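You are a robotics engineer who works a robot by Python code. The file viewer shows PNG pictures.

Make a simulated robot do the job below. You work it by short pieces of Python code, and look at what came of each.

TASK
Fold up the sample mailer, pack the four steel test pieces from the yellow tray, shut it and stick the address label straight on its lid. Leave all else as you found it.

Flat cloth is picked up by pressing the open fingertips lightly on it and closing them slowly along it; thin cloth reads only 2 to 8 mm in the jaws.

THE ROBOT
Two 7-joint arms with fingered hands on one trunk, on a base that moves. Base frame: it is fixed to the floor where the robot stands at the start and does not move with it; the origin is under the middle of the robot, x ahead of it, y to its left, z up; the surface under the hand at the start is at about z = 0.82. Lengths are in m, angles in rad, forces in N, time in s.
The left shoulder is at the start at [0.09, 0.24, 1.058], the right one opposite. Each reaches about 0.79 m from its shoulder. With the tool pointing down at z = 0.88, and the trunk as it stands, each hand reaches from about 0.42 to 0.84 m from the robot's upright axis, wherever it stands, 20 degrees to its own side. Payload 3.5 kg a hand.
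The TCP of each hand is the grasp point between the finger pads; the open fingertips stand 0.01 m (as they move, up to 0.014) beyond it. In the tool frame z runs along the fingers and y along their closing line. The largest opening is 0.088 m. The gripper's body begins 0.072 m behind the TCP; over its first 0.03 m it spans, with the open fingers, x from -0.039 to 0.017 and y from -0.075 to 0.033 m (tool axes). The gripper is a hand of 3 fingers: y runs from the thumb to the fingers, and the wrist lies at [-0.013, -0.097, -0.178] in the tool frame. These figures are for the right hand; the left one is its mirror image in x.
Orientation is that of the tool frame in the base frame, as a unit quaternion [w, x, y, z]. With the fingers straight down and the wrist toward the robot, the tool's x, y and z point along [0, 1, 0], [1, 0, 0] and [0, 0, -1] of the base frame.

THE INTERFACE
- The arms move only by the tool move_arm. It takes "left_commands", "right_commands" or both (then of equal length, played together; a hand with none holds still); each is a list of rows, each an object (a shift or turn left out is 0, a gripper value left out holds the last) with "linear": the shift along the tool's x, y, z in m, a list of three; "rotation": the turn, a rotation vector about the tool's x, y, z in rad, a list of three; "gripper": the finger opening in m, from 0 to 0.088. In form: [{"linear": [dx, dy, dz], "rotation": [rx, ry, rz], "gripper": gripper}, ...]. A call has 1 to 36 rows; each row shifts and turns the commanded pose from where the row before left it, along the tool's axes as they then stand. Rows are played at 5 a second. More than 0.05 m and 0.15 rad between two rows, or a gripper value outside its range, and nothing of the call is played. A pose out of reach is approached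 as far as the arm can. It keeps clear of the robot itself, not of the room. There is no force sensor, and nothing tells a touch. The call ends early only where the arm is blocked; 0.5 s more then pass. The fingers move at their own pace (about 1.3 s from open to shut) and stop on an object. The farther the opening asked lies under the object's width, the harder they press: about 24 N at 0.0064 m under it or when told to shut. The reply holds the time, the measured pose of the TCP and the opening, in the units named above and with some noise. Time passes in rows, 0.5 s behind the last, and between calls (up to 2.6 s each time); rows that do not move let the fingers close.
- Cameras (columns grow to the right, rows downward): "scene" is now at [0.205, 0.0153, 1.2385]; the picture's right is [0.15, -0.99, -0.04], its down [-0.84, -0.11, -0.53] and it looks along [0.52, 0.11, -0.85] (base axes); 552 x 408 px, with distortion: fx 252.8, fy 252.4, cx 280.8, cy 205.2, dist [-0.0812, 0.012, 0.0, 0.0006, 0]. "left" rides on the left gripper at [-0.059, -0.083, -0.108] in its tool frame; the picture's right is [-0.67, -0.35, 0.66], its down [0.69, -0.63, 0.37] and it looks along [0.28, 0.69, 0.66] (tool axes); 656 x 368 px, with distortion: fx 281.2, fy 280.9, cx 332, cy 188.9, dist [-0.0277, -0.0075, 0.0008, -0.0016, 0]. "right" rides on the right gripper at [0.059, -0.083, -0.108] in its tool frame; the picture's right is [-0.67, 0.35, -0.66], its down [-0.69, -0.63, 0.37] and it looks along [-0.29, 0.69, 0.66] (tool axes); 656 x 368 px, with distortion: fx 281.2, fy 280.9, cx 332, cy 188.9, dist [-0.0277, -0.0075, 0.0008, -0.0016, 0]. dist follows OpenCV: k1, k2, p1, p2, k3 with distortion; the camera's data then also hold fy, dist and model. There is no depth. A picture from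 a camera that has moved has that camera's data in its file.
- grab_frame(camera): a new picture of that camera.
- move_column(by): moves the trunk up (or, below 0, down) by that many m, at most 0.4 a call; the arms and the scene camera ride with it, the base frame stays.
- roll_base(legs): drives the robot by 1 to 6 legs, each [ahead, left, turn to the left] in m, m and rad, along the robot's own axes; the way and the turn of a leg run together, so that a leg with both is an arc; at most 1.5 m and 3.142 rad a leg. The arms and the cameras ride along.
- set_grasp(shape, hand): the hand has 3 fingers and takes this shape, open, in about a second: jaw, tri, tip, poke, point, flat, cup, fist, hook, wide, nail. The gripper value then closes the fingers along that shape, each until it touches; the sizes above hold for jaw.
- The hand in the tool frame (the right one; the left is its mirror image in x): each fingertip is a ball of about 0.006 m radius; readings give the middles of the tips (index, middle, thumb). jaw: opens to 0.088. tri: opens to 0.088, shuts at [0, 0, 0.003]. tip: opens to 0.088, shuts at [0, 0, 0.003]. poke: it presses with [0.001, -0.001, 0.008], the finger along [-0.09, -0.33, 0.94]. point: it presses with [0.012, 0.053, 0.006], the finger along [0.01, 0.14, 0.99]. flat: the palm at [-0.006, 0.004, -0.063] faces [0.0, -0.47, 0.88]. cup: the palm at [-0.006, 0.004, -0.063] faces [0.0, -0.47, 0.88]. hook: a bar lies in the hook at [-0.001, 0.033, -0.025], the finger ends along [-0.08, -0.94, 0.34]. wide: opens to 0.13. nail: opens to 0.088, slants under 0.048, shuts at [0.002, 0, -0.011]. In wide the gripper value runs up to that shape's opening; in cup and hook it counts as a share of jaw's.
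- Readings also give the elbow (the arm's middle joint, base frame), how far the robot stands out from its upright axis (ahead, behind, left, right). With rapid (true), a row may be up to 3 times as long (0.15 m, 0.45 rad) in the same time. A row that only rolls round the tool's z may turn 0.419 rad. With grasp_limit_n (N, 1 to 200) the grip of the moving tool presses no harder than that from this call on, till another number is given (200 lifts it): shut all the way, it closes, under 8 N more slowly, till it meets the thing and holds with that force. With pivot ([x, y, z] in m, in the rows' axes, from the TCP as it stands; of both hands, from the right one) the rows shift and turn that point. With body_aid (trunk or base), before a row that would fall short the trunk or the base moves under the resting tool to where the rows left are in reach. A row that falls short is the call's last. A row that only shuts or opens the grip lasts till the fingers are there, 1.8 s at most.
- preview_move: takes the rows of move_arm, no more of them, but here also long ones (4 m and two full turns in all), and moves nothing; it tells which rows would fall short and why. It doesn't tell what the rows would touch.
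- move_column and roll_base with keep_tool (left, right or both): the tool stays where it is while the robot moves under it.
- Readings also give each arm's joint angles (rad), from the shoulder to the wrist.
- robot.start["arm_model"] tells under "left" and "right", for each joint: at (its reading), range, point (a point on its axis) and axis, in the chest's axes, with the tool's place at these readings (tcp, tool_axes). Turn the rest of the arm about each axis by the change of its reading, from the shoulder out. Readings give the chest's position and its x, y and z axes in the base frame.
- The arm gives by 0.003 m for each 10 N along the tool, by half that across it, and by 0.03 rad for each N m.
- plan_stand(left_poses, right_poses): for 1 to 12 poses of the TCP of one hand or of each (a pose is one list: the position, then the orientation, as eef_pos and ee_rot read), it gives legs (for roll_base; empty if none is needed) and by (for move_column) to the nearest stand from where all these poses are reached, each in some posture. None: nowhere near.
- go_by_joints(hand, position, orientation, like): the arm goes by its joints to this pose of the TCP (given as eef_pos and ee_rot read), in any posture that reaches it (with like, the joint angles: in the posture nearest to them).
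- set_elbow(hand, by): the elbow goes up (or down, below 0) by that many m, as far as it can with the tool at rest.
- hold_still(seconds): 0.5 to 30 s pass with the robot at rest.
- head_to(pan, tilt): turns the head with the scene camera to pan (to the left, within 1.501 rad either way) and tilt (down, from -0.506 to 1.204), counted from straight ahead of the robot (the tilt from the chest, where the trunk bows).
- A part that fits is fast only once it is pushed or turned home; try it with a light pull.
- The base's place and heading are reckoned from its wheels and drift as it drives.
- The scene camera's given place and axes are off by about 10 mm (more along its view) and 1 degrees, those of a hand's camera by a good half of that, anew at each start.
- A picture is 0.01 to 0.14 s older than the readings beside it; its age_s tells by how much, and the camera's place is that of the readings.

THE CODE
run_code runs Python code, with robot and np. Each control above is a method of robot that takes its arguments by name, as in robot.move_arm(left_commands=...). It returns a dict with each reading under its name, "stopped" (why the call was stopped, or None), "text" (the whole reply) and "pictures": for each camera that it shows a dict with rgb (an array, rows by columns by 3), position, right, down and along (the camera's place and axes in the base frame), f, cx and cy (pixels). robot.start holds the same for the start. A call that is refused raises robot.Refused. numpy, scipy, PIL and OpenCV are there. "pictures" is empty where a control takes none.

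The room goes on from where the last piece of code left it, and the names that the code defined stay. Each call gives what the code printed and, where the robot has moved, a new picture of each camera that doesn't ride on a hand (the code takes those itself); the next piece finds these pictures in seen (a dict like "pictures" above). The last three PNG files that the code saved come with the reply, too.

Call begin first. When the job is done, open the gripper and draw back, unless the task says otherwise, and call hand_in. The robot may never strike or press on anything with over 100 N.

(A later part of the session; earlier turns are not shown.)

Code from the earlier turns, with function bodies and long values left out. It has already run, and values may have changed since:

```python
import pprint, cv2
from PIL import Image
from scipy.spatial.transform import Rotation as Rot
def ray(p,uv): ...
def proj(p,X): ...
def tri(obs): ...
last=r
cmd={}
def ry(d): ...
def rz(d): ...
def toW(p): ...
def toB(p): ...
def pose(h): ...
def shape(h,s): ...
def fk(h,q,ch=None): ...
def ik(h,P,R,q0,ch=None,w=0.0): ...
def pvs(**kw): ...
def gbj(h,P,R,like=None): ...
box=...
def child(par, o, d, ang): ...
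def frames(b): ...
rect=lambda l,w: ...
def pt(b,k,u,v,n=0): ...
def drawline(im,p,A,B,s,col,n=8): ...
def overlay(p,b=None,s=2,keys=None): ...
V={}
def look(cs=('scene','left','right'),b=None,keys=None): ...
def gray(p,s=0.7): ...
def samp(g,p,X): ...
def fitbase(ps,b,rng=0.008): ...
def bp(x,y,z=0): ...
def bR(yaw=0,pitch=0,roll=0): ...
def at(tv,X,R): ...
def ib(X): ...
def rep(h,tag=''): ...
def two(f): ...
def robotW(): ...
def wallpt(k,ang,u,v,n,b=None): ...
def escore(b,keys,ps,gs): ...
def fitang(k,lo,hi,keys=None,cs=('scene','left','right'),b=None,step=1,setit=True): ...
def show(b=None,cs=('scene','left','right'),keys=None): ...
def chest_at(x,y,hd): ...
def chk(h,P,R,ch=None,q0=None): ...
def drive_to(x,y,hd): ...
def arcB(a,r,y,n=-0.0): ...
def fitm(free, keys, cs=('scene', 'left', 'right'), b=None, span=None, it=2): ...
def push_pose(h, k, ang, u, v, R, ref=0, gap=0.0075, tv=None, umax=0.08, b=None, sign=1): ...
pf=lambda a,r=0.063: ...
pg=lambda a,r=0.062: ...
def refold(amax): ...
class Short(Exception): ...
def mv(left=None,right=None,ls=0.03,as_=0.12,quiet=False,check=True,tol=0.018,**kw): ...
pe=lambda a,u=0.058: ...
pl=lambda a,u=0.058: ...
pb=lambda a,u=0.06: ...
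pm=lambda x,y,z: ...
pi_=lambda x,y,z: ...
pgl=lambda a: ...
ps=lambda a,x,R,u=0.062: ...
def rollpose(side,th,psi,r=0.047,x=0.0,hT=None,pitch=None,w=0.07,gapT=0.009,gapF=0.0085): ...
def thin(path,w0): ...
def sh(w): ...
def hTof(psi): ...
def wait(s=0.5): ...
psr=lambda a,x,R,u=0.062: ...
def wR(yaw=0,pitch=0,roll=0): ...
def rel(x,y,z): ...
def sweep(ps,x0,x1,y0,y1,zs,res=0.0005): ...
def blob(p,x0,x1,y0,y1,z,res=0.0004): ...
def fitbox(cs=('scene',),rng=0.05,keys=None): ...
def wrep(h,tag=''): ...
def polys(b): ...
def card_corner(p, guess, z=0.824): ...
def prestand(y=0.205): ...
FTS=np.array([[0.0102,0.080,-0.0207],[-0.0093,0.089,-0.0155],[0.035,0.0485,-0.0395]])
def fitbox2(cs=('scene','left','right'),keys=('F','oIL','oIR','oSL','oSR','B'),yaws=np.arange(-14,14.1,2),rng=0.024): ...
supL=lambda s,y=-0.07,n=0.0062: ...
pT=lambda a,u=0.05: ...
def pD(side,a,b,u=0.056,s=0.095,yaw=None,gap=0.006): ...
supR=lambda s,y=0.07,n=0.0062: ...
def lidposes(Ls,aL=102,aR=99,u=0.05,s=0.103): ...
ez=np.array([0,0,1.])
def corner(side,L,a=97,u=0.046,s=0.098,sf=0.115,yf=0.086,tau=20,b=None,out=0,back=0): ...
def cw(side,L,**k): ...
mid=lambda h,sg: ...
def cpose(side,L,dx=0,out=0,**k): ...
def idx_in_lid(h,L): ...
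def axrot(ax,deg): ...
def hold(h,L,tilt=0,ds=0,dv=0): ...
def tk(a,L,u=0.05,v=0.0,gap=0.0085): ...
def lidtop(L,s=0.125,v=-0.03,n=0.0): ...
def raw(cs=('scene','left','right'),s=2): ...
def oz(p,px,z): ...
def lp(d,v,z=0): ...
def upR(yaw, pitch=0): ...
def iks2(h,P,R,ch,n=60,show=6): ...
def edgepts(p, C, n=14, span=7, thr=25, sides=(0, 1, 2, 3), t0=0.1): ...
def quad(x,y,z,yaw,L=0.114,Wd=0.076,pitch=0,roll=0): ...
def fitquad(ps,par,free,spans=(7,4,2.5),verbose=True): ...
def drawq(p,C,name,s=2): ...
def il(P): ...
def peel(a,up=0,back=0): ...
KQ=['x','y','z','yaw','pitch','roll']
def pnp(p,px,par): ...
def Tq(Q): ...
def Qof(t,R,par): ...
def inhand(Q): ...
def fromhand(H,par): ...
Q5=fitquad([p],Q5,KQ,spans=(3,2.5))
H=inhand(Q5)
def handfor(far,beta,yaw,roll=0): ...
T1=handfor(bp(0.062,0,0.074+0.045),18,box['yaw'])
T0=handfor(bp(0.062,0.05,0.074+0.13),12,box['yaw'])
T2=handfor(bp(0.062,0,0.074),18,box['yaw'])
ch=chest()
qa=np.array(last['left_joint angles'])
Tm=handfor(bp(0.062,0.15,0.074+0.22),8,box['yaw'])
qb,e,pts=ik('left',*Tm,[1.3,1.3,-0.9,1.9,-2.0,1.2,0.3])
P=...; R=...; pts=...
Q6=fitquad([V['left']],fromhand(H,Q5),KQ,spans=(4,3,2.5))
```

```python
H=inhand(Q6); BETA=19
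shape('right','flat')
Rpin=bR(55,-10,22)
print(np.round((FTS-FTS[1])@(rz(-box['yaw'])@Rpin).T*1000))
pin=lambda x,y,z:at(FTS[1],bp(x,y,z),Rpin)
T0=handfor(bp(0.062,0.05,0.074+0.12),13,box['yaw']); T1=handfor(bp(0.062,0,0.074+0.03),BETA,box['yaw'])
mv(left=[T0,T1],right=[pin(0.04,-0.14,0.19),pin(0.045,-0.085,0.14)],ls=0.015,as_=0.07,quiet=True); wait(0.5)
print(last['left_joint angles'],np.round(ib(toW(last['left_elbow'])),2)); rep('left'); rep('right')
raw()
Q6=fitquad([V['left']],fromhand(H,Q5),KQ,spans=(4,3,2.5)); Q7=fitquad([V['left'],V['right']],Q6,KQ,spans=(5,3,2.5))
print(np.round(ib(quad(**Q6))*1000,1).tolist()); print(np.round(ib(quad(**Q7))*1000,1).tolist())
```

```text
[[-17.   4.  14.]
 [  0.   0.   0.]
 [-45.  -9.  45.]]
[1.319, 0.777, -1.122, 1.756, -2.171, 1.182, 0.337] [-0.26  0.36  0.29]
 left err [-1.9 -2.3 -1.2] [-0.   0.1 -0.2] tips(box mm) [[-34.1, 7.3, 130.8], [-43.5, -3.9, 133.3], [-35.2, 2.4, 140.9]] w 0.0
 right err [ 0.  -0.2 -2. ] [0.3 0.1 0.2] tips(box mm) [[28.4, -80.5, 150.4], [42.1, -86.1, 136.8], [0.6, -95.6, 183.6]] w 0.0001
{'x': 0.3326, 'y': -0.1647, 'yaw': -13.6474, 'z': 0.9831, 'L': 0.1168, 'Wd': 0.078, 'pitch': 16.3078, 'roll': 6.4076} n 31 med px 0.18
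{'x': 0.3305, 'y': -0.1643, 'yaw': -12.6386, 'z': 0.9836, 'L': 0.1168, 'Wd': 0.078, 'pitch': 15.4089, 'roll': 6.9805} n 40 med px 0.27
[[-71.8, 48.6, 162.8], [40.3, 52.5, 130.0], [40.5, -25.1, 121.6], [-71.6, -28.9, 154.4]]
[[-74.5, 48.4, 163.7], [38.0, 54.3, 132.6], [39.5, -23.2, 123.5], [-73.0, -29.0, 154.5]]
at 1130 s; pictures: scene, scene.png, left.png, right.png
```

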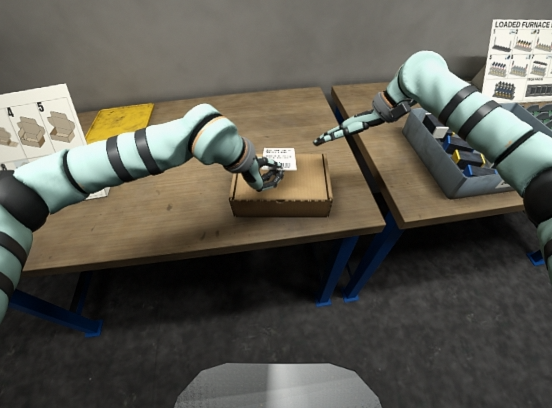

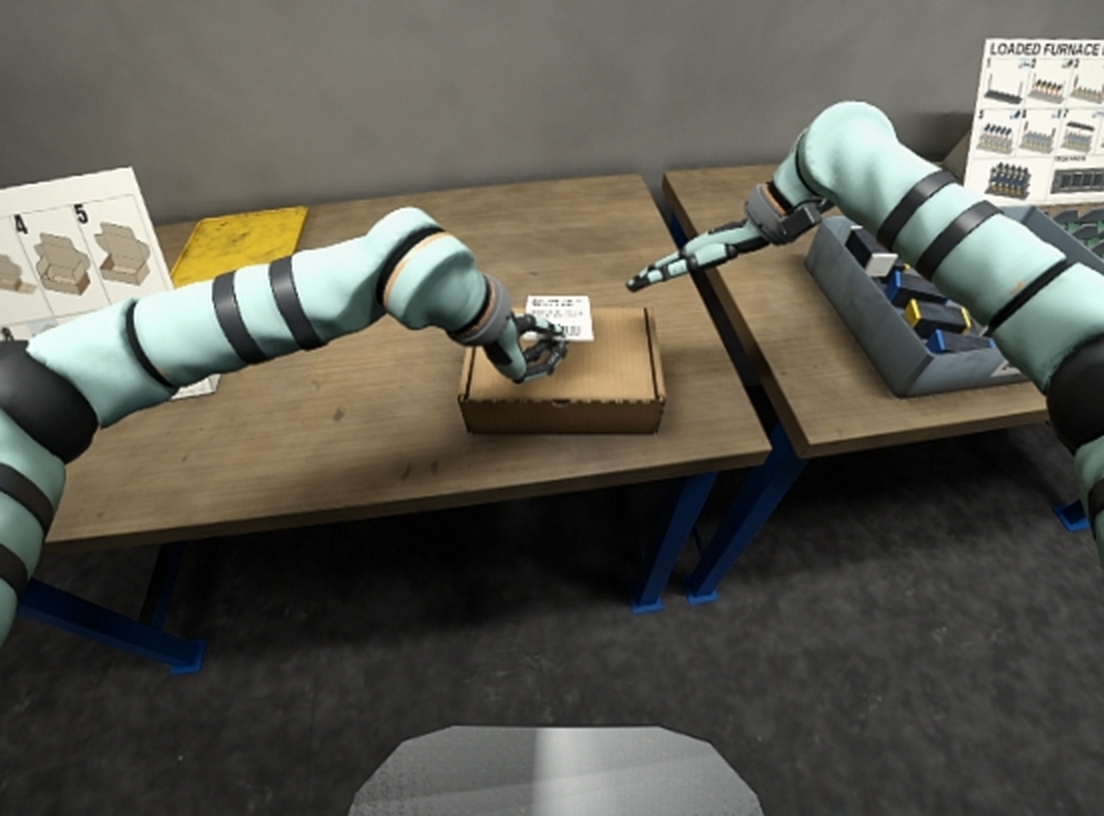

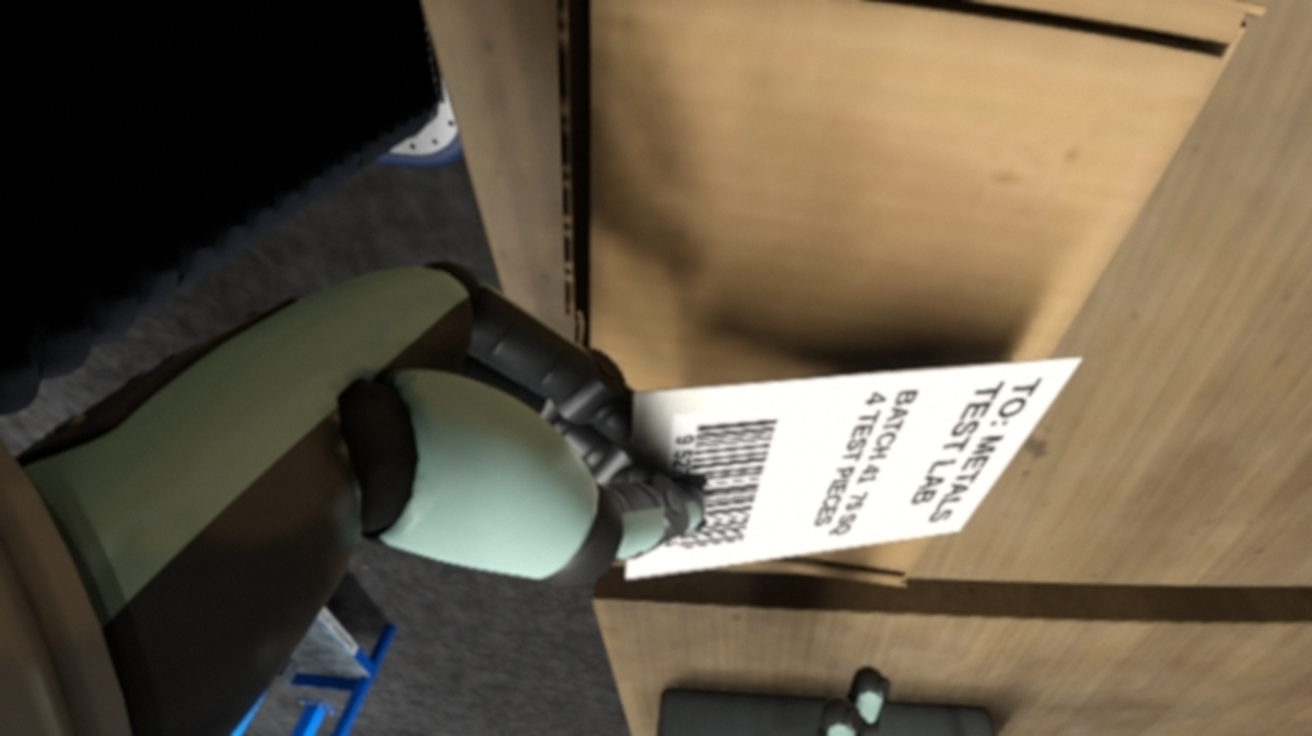

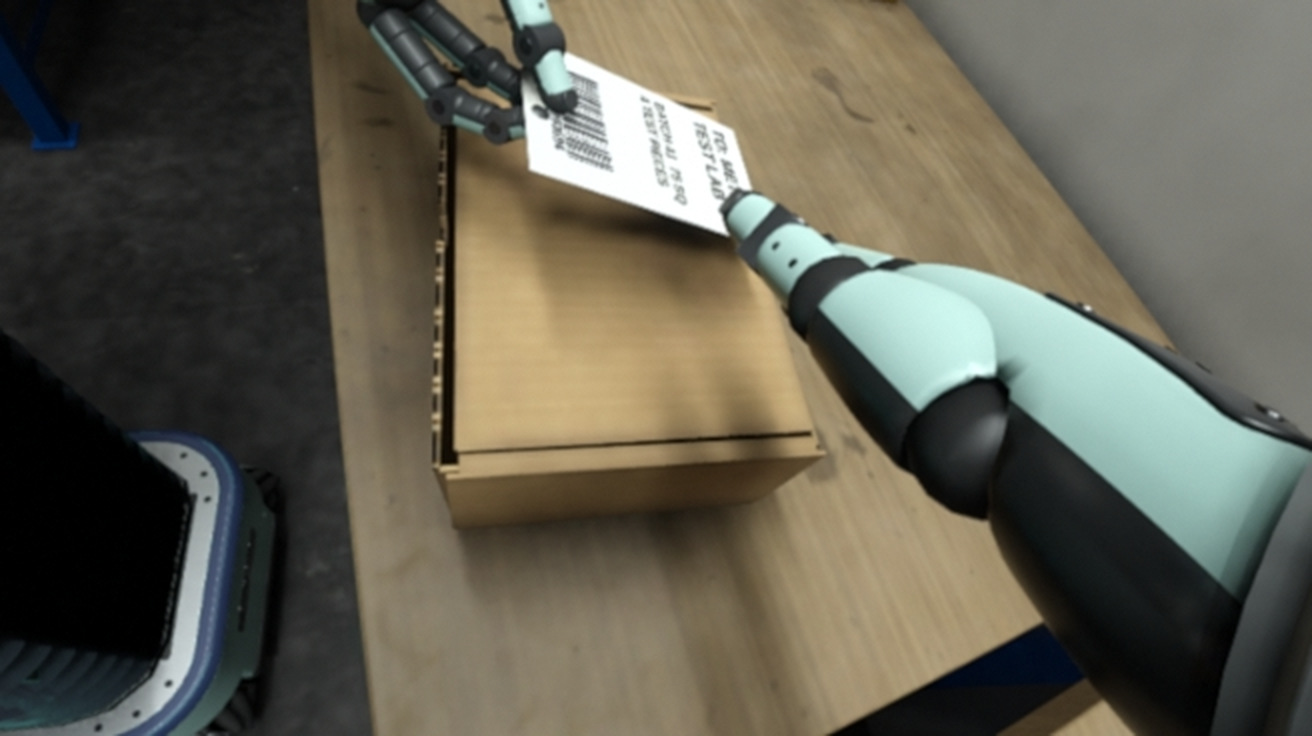

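```python
pl,pr,psn=V['left'],V['right'],V['scene']
Q6=pnp(pl,[(635,392),(1082,358),(960,531),(626,579)],fromhand(H,Q5)); Q6=fitquad([pl],Q6,KQ,spans=(3,2.5))
Q7=fitquad([pl,pr],Q6,KQ+['L','Wd'],spans=(6,3,2.5)); Q8=fitquad([pr],Q7,['x','y','z'],spans=(4,2.5))
for Q_ in (Q6,Q7,Q8): print(np.round(ib(quad(**Q_))*1000,1).tolist())
print(np.round(inhand(Q6)[0]*1000,1),np.round(inhand(Q6)[1],3))
h2=lambda u:np.array(u)/2-0.25
for n,o in (('lidBL',[(pl,(1224,58)),(pr,(714,110)),(psn,(483,309))]),('lidBR',[(pl,(903,573)),(pr,(811,433)),(psn,(644,308))]),('lidFR',[(pr,(455,451)),(psn,(654,398))]),('labBL',[(pl,(1082,358)),(pr,(735,129)),(psn,(528,295))]),('labFR',[(pl,(626,579)),(pr,(529,168)),(psn,(594,340))])):
    X,r=tri([(p_,h2(u)) for p_,u in o]); print(n,np.round(ib(X)*1000,1),r)
# ortho views of the lid in the box frame
def orthob(p,z0,z1,res=0.0004,X=0.10,Y=0.13):
    xs=np.arange(X,-X,-res); ys=np.arange(Y,-Y,-res); Xg,Yg=np.meshgrid(xs,ys,indexing='ij'); Z=z0+(z1-z0)*(Xg+0.07)/0.15
    Pw=bp(0,0,0)+np.stack([Xg,Yg,Z],-1).reshape(-1,3)@rz(box['yaw']).T; U=proj(p,Pw).astype(np.float32).reshape(*Xg.shape,2)
    im=cv2.remap(p['rgb'],U[...,0],U[...,1],cv2.INTER_CUBIC); ov=im.copy()
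    for x in (-0.07,0.005,0.08): r=int(round((X-x)/res)); cv2.line(ov,(0,r),(im.shape[1],r),(0,255,255),1)
    for y in (-0.109,0,0.109): c=int(round((Y-y)/res)); cv2.line(ov,(c,0),(c,im.shape[0]),(0,255,255),1)
    return cv2.addWeighted(im,0.6,ov,0.4,0)
Image.fromarray(np.hstack([orthob(pl,0.069,0.075),orthob(pr,0.069,0.075)])).save('o.png')
```

```text
pnp res [-0.1  0.   0.1 -0.1 -0.2  0.1  0.2 -0. ]
{'x': 0.3534, 'y': -0.181, 'yaw': -14.274, 'z': 0.9663, 'L': 0.1168, 'Wd': 0.078, 'pitch': 16.8276, 'roll': 1.7958} n 43 med px 0.05
{'x': 0.354, 'y': -0.1797, 'yaw': -14.1473, 'z': 0.9673, 'L': 0.1149, 'Wd': 0.077, 'pitch': 16.703, 'roll': 1.9188} n 80 med px 0.13
{'x': 0.3541, 'y': -0.1795, 'yaw': -14.1473, 'z': 0.9671, 'L': 0.1149, 'Wd': 0.077, 'pitch': 16.703, 'roll': 1.9188} n 37 med px 0.17
[[-47.8, 38.7, 143.0], [64.0, 41.3, 109.2], [65.1, -36.6, 106.8], [-46.7, -39.2, 140.7]]
[[-47.6, 39.6, 144.1], [62.4, 42.4, 111.0], [63.6, -34.6, 108.6], [-46.4, -37.3, 141.6]]
[[-47.6, 39.9, 143.9], [62.5, 42.7, 110.8], [63.7, -34.3, 108.4], [-46.4, -37.1, 141.4]]
[11.  -0.5 -5.3] [[-0.652 -0.75   0.111]
 [-0.17   0.002 -0.986]
 [ 0.739 -0.661 -0.128]]
lidBL [ 80. 108.  74.] [0.0009, 0.0014, 0.0022]
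lidBR [  79.3 -110.4   74.8] [0.001, 0.0011, 0.0018]
lidFR [ -71.  -108.6   68.1] [0.0004, 0.0004]
labBL [ 62.5  42.6 111. ] [0.0007, 0.0011, 0.0012]
labFR [-46.8 -36.3 141. ] [0.0009, 0.0007, 0.0014]
at 1130 s; pictures: o.png
```

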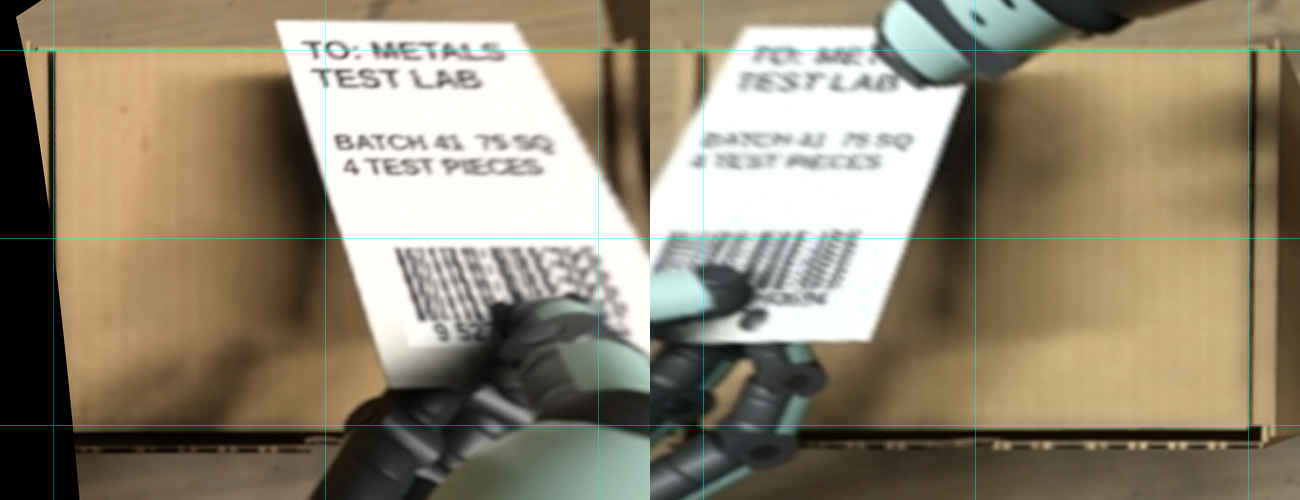

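```python
LL=0.1149; box['y']-=0.0004; box['yaw']=-15.7
ex=rz(box['yaw'])@np.array([1.,0,0]); ey=rz(box['yaw'])@np.array([0,1.,0])
Qc=dict(Q7)
def servo(far,beta,**kw):
    global Qc
    t,Rq=Tq(Qc); Rt_=rz(box['yaw'])@ry(beta); tt=far-Rt_@[LL,0,0]; D=Rt_@Rq.T; P,R=cmd['left'][:2]
    mv(left=(tt+D@(P-t),D@R),quiet=True,**kw); Qc=Qof(tt,Rt_,Qc)
def meas(cs=('left','right'),spans=(10,5,2.5)):
    global Qc
    raw(); Qc=fitquad([V[c] for c in cs],Qc,KQ,spans=spans)
    print('corners',np.round(ib(quad(**Qc))*1000,1).tolist(),'yaw vs box %.2f'%(Qc['yaw']-box['yaw']))
    for c in ('left','right'): drawq(V[c],quad(**Qc),c+'.png')
servo(bp(0.061,0,0.0737+0.009),BETA,ls=0.006,as_=0.03); wait(0.5)
meas(); rep('left')
```

```text
{'x': 0.3542, 'y': -0.18, 'yaw': -16.83, 'z': 0.9444, 'L': 0.1149, 'Wd': 0.077, 'pitch': 20.5136, 'roll': -1.7153} n 83 med px 0.28
corners [[-46.6, 39.8, 118.9], [61.1, 37.6, 78.6], [60.4, -39.4, 80.7], [-47.3, -37.2, 121.0]] yaw vs box -1.13
 left err [-0.8 -1.7  0.4] [-0.2  0.  -0.3] tips(box mm) [[-34.1, 6.5, 108.8], [-43.4, -5.6, 111.9], [-34.0, 1.7, 117.9]] w 0.0
at 1132 s; pictures: scene, scene.png, left.png, right.png
```

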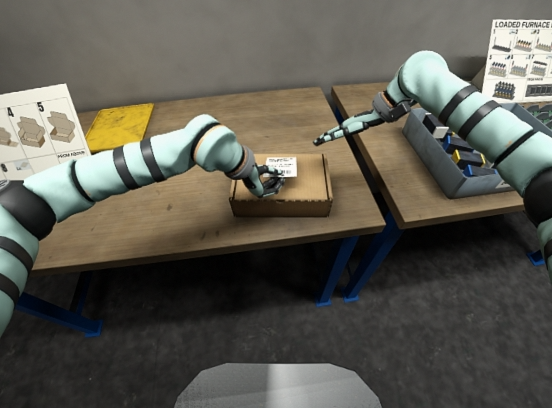

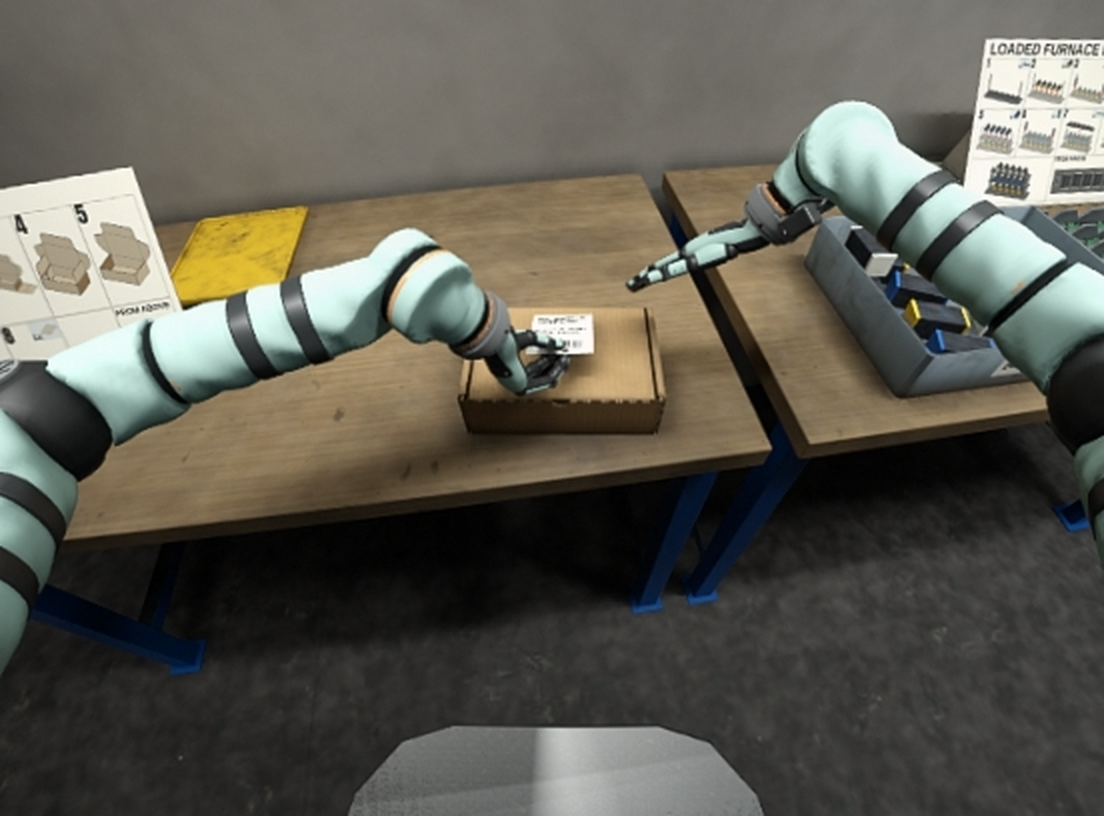

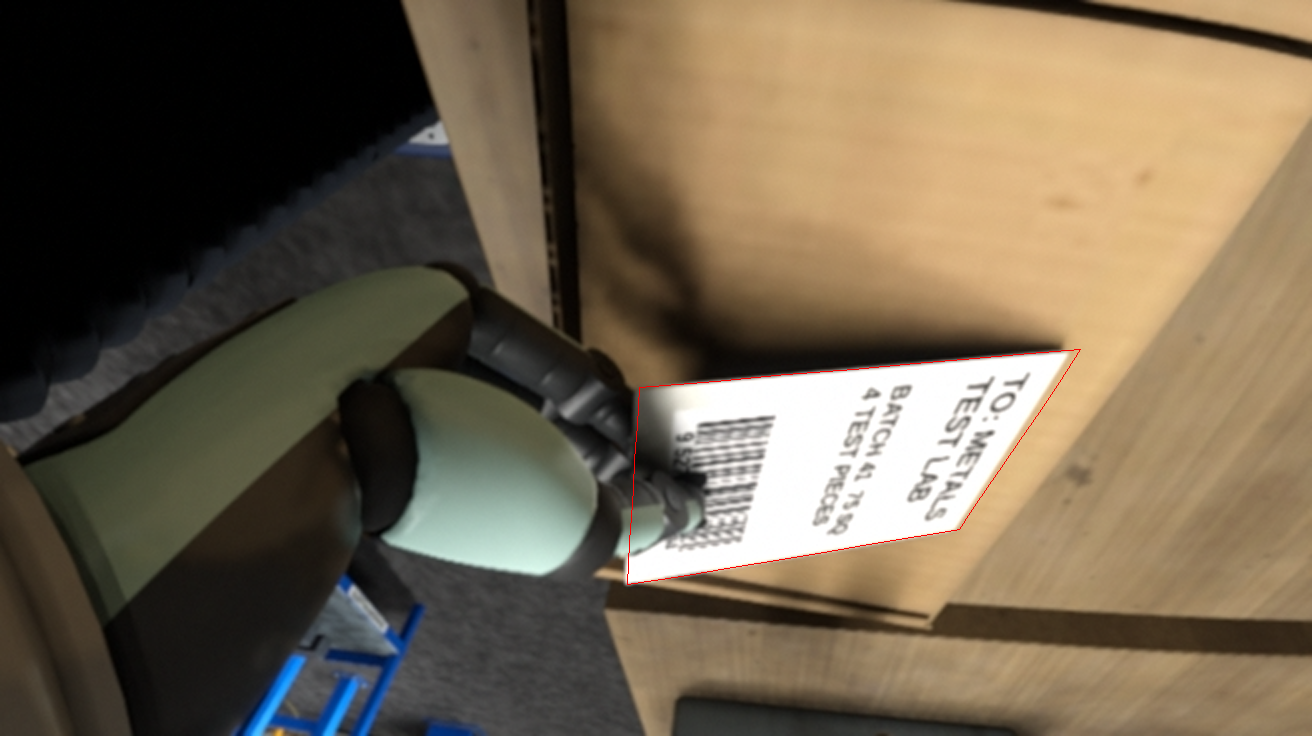

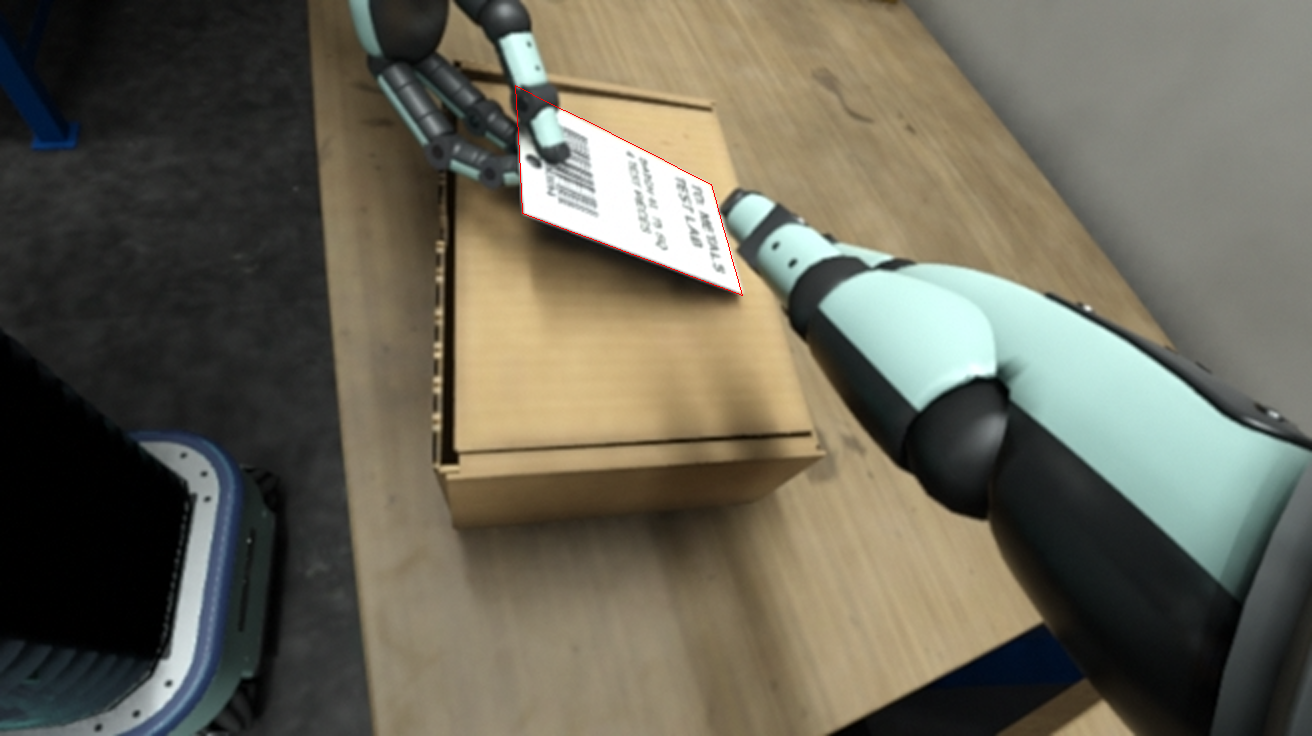

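```python
Pl,Rl=pose('left'); pr=V['right']
def ontool(p,u,x):
    d=ray(p,h2(u))[0]; o=p['position']; n=Rl[:,0]; s=(x-(o-Pl)@n)/(d@n); X=o+s*d; return np.round(Rl.T@(X-Pl)*1000,1),np.round(ib(X)*1000,1)
JT={n:ontool(pr,u,0.011) for n,u in (('DIP',(492,172)),('PIP',(441,152)),('MCP',(378,66)))}; print(JT)
assert JT['PIP'][1][2]>88
for k,v in dict(yaw=box['yaw'],pitch=BETA,roll=0).items(): Qc[k]=0.5*(Qc[k]+v)
servo(bp(0.061,0,0.0737),BETA,ls=0.002,as_=0.02); wait(0.5)
meas(spans=(7,4,2.5)); rep('left')
```

```text
{'DIP': (array([11. , 17.9, -6.4]), array([-56.5,   0.3, 104.9])), 'PIP': (array([ 11. ,  31.8, -27.4]), array([-76.9,  14.2, 100.3])), 'MCP': (array([ 11. ,  27.9, -67.2]), array([-101.2,   40.7,  118. ]))}
{'x': 0.3521, 'y': -0.1823, 'yaw': -15.8208, 'z': 0.936, 'L': 0.1149, 'Wd': 0.077, 'pitch': 17.7431, 'roll': -1.0054} n 88 med px 0.22
corners [[-48.4, 37.0, 110.8], [61.1, 36.8, 75.8], [61.3, -40.2, 77.1], [-48.2, -40.0, 112.1]] yaw vs box -0.12
 left err [ 0.2 -1.1 -0.9] [ 0.  -0.1 -0.6] tips(box mm) [[-33.9, 6.3, 99.0], [-43.2, -5.9, 101.7], [-33.9, 1.3, 108.0]] w 0.0
at 1134 s; pictures: scene, scene.png, left.png, right.png
```

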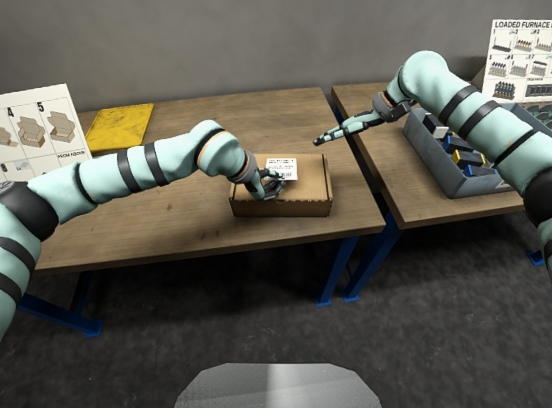

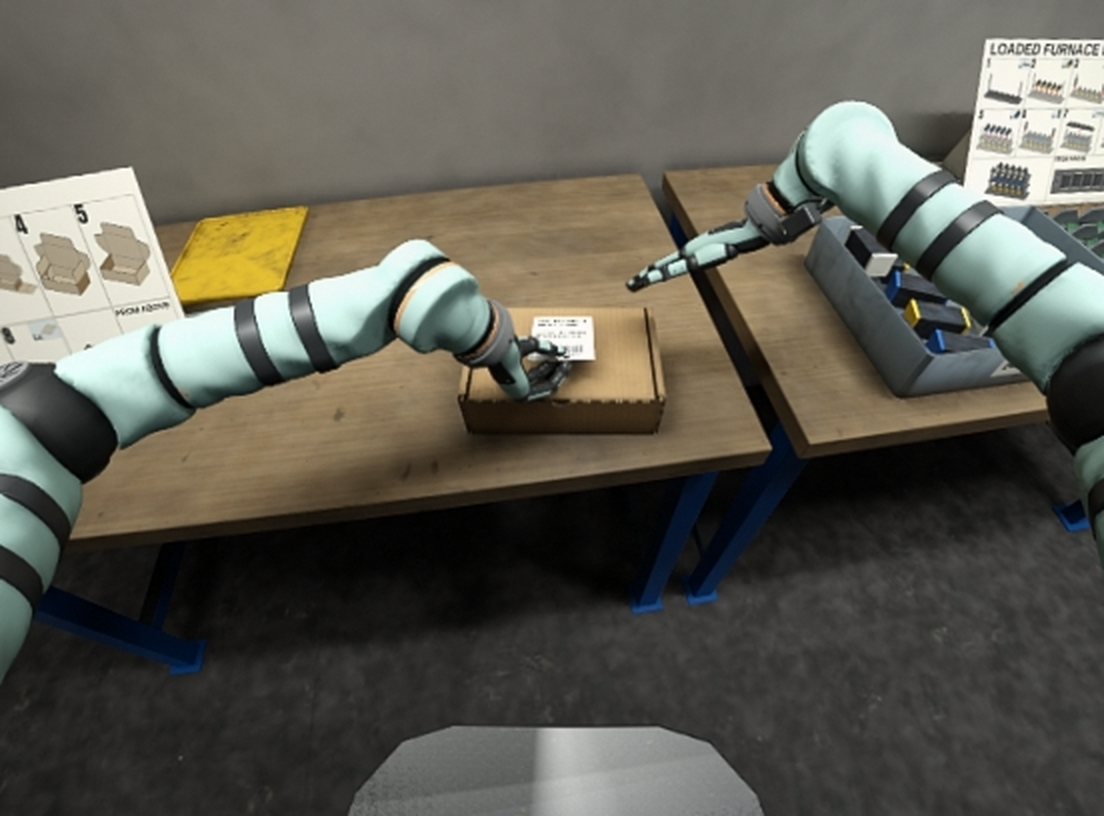

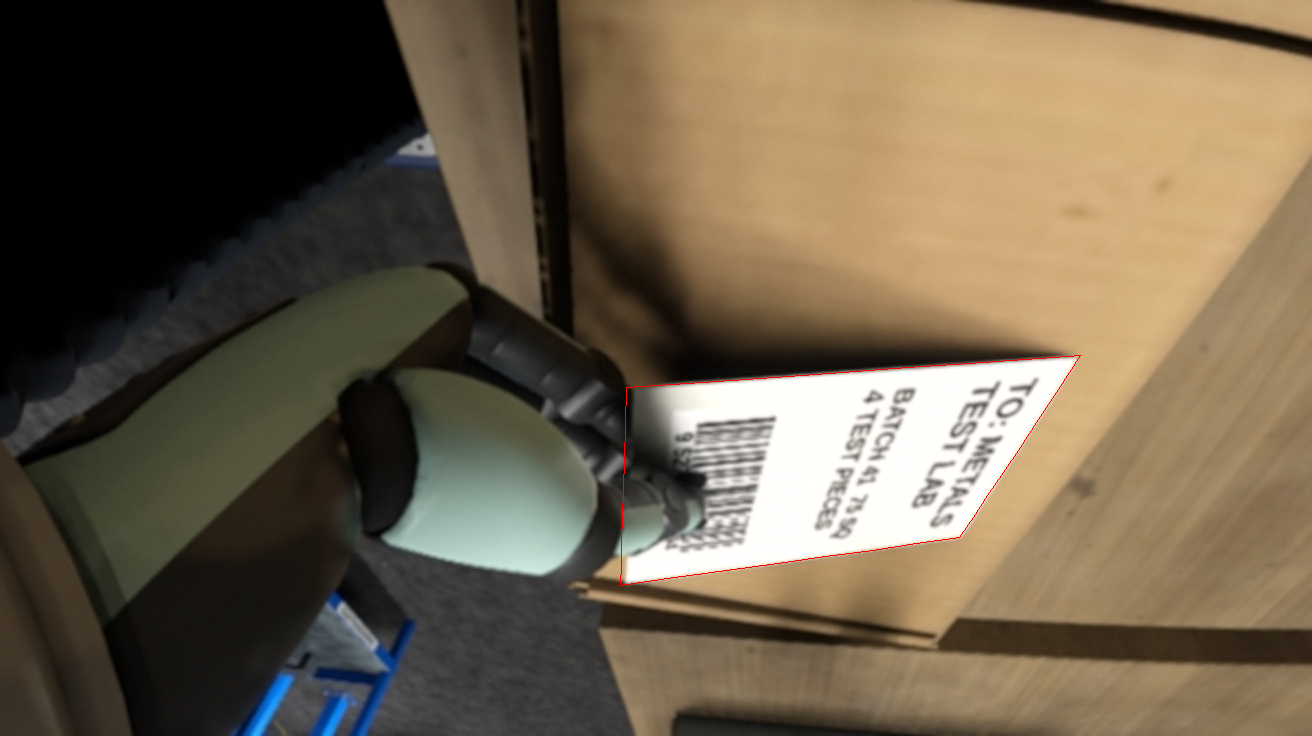

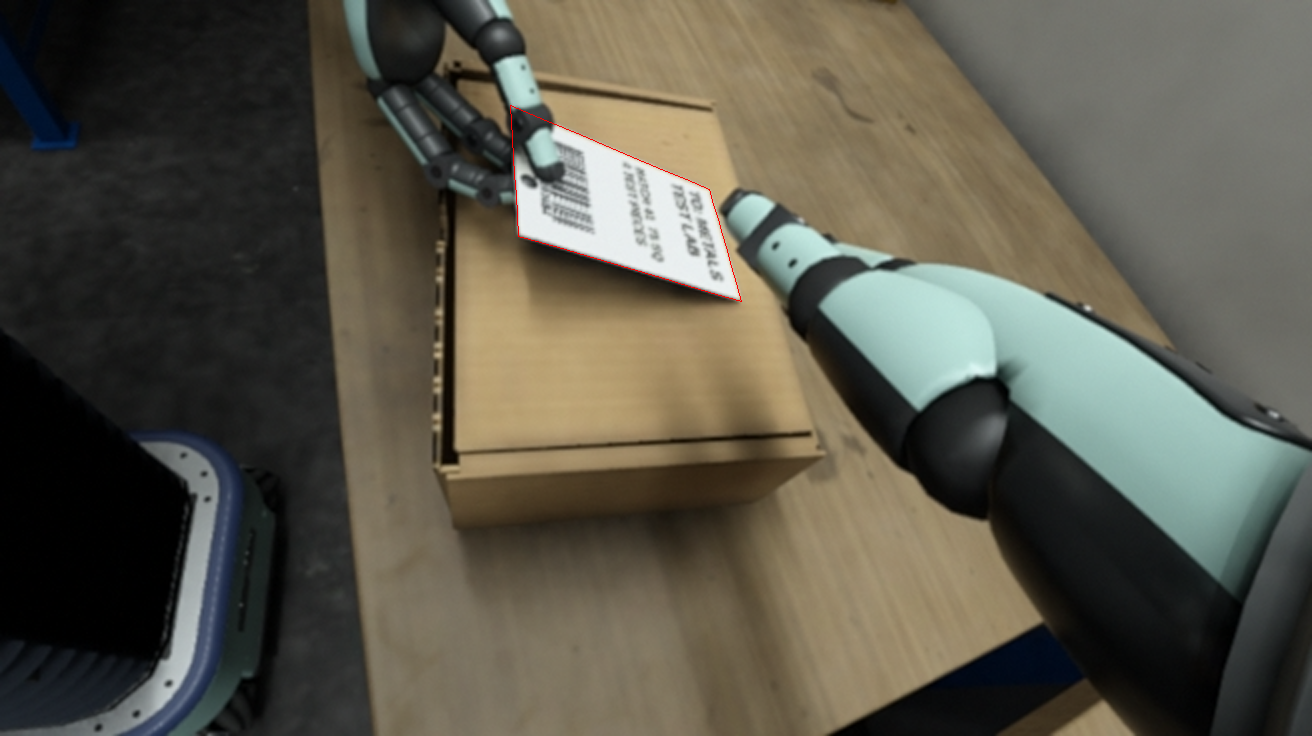

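```python
P,R=cmd['left'][:2]
mv(left=[(P-0.003*ez+0.0012*ey,R),(P-0.003*ez+0.0012*ey,R)],right=[pin(0.05,-0.03,0.115),pin(0.052,0.0,0.095)],ls=0.008,quiet=True); wait(0.5)
Qc['z']-=0.003; Qc['pitch']-=1.5
meas(spans=(6,4,2.5)); rep('left'); rep('right')
```

```text
{'x': 0.3538, 'y': -0.178, 'yaw': -17.4701, 'z': 0.9338, 'L': 0.1149, 'Wd': 0.077, 'pitch': 15.315, 'roll': -4.597} n 48 med px 0.29
corners [[-47.5, 41.5, 106.3], [63.3, 38.0, 76.0], [62.6, -38.8, 81.9], [-48.2, -35.4, 112.3]] yaw vs box -1.77
 left err [-0.3 -0.9 -0.3] [ 0.  -0.2 -0.4] tips(box mm) [[-33.7, 8.5, 96.8], [-43.4, -4.8, 100.2], [-34.9, 2.7, 106.1]] w 0.0
 right err [ 0.4  0.  -2.1] [0.3 0.1 0.2] tips(box mm) [[35.7, 4.8, 105.3], [49.4, -0.7, 91.7], [7.9, -10.4, 138.5]] w 0.0001
at 1138 s; pictures: scene, scene.png, left.png, right.png
```

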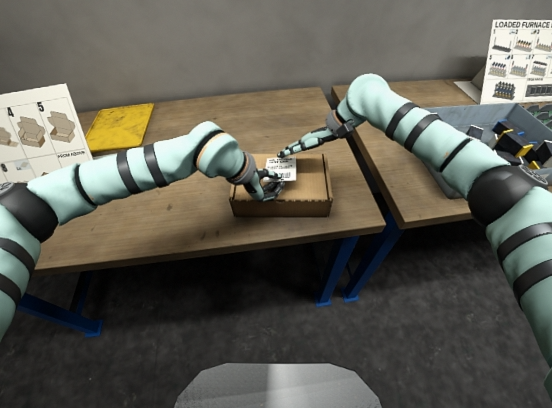

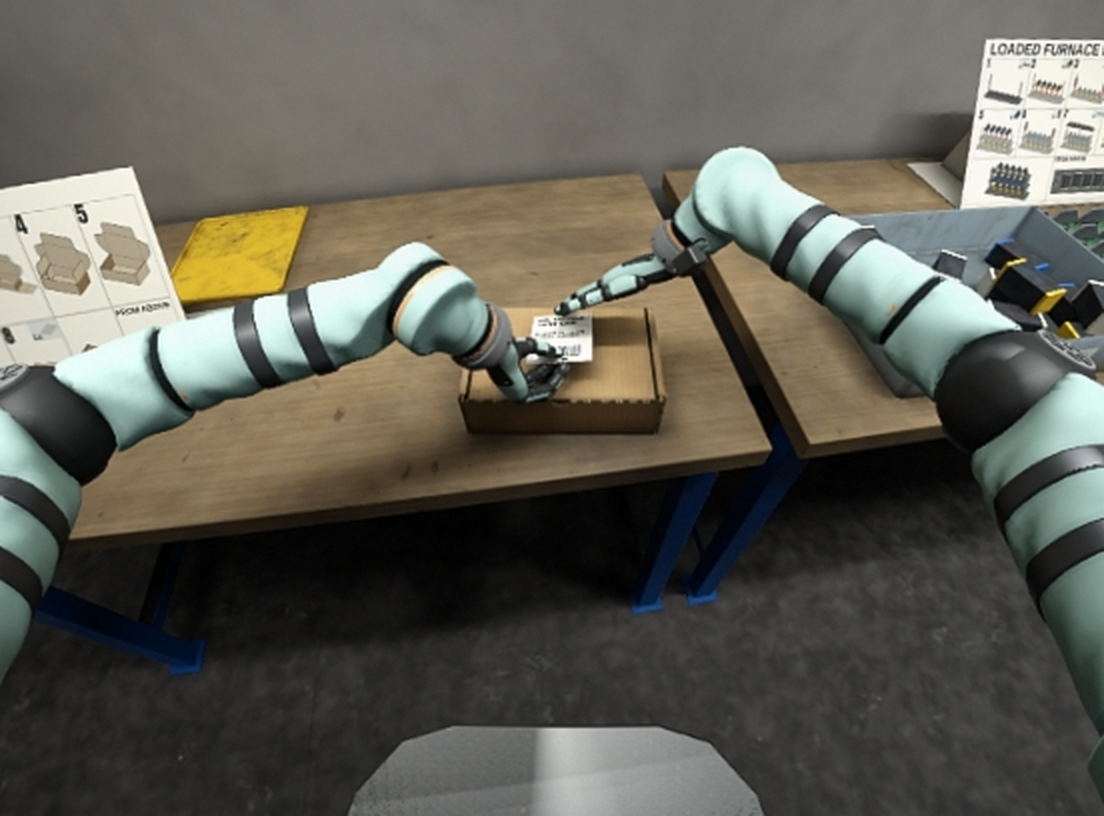

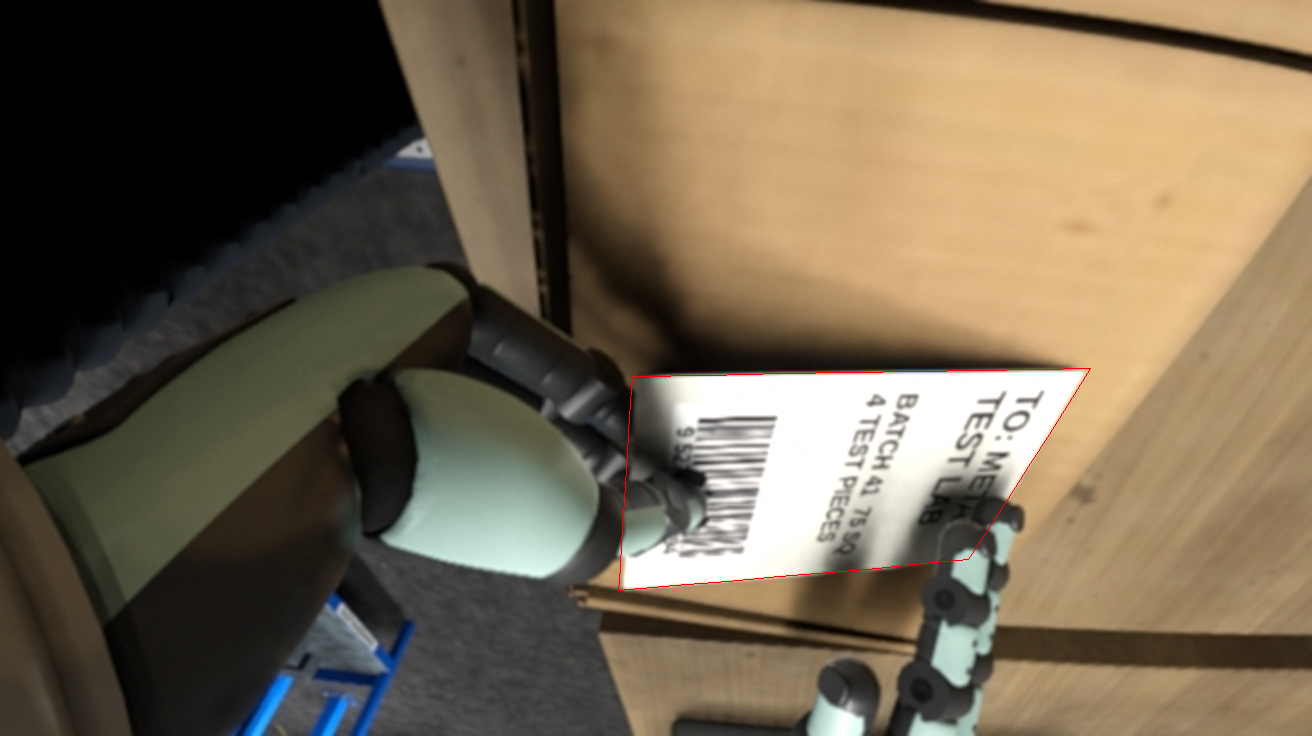

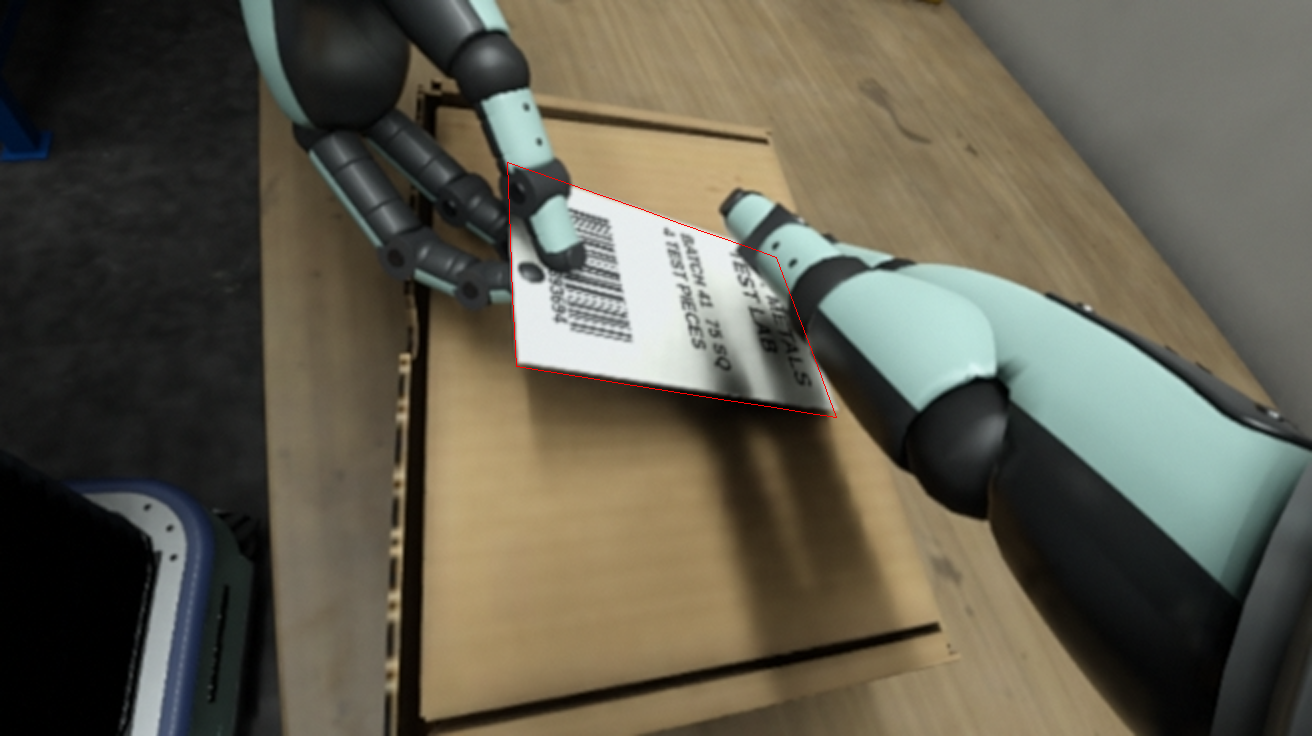

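```python
Qc['roll']*=0.6; Qc['yaw']=box['yaw']+0.6*(Qc['yaw']-box['yaw'])
servo(bp(0.0615,0,0.0765),16.0,ls=0.002,as_=0.02)
mv(right=pin(0.054,0.0,0.088),ls=0.002,quiet=True); wait(0.5)
meas(spans=(8,4,2.5)); rep('left'); rep('right')
```

```text
{'x': 0.3505, 'y': -0.1807, 'yaw': -15.8293, 'z': 0.9317, 'L': 0.1149, 'Wd': 0.077, 'pitch': 15.0143, 'roll': -2.4829} n 51 med px 0.38
corners [[-50.6, 38.1, 105.6], [60.4, 37.8, 75.8], [61.1, -39.2, 79.1], [-49.9, -38.9, 108.8]] yaw vs box -0.13
 left err [-0.4 -0.4 -0.2] [-0.4  0.2 -0.6] tips(box mm) [[-35.2, 6.4, 95.9], [-43.9, -4.6, 99.5], [-36.2, 0.4, 104.9]] w 0.0
 right err [-0.1  1.  -0.8] [0.3 0.1 0.2] tips(box mm) [[37.0, 5.7, 99.6], [50.7, 0.1, 86.0], [9.2, -9.5, 132.8]] w 0.0001
at 1141 s; pictures: scene, scene.png, left.png, right.png
```

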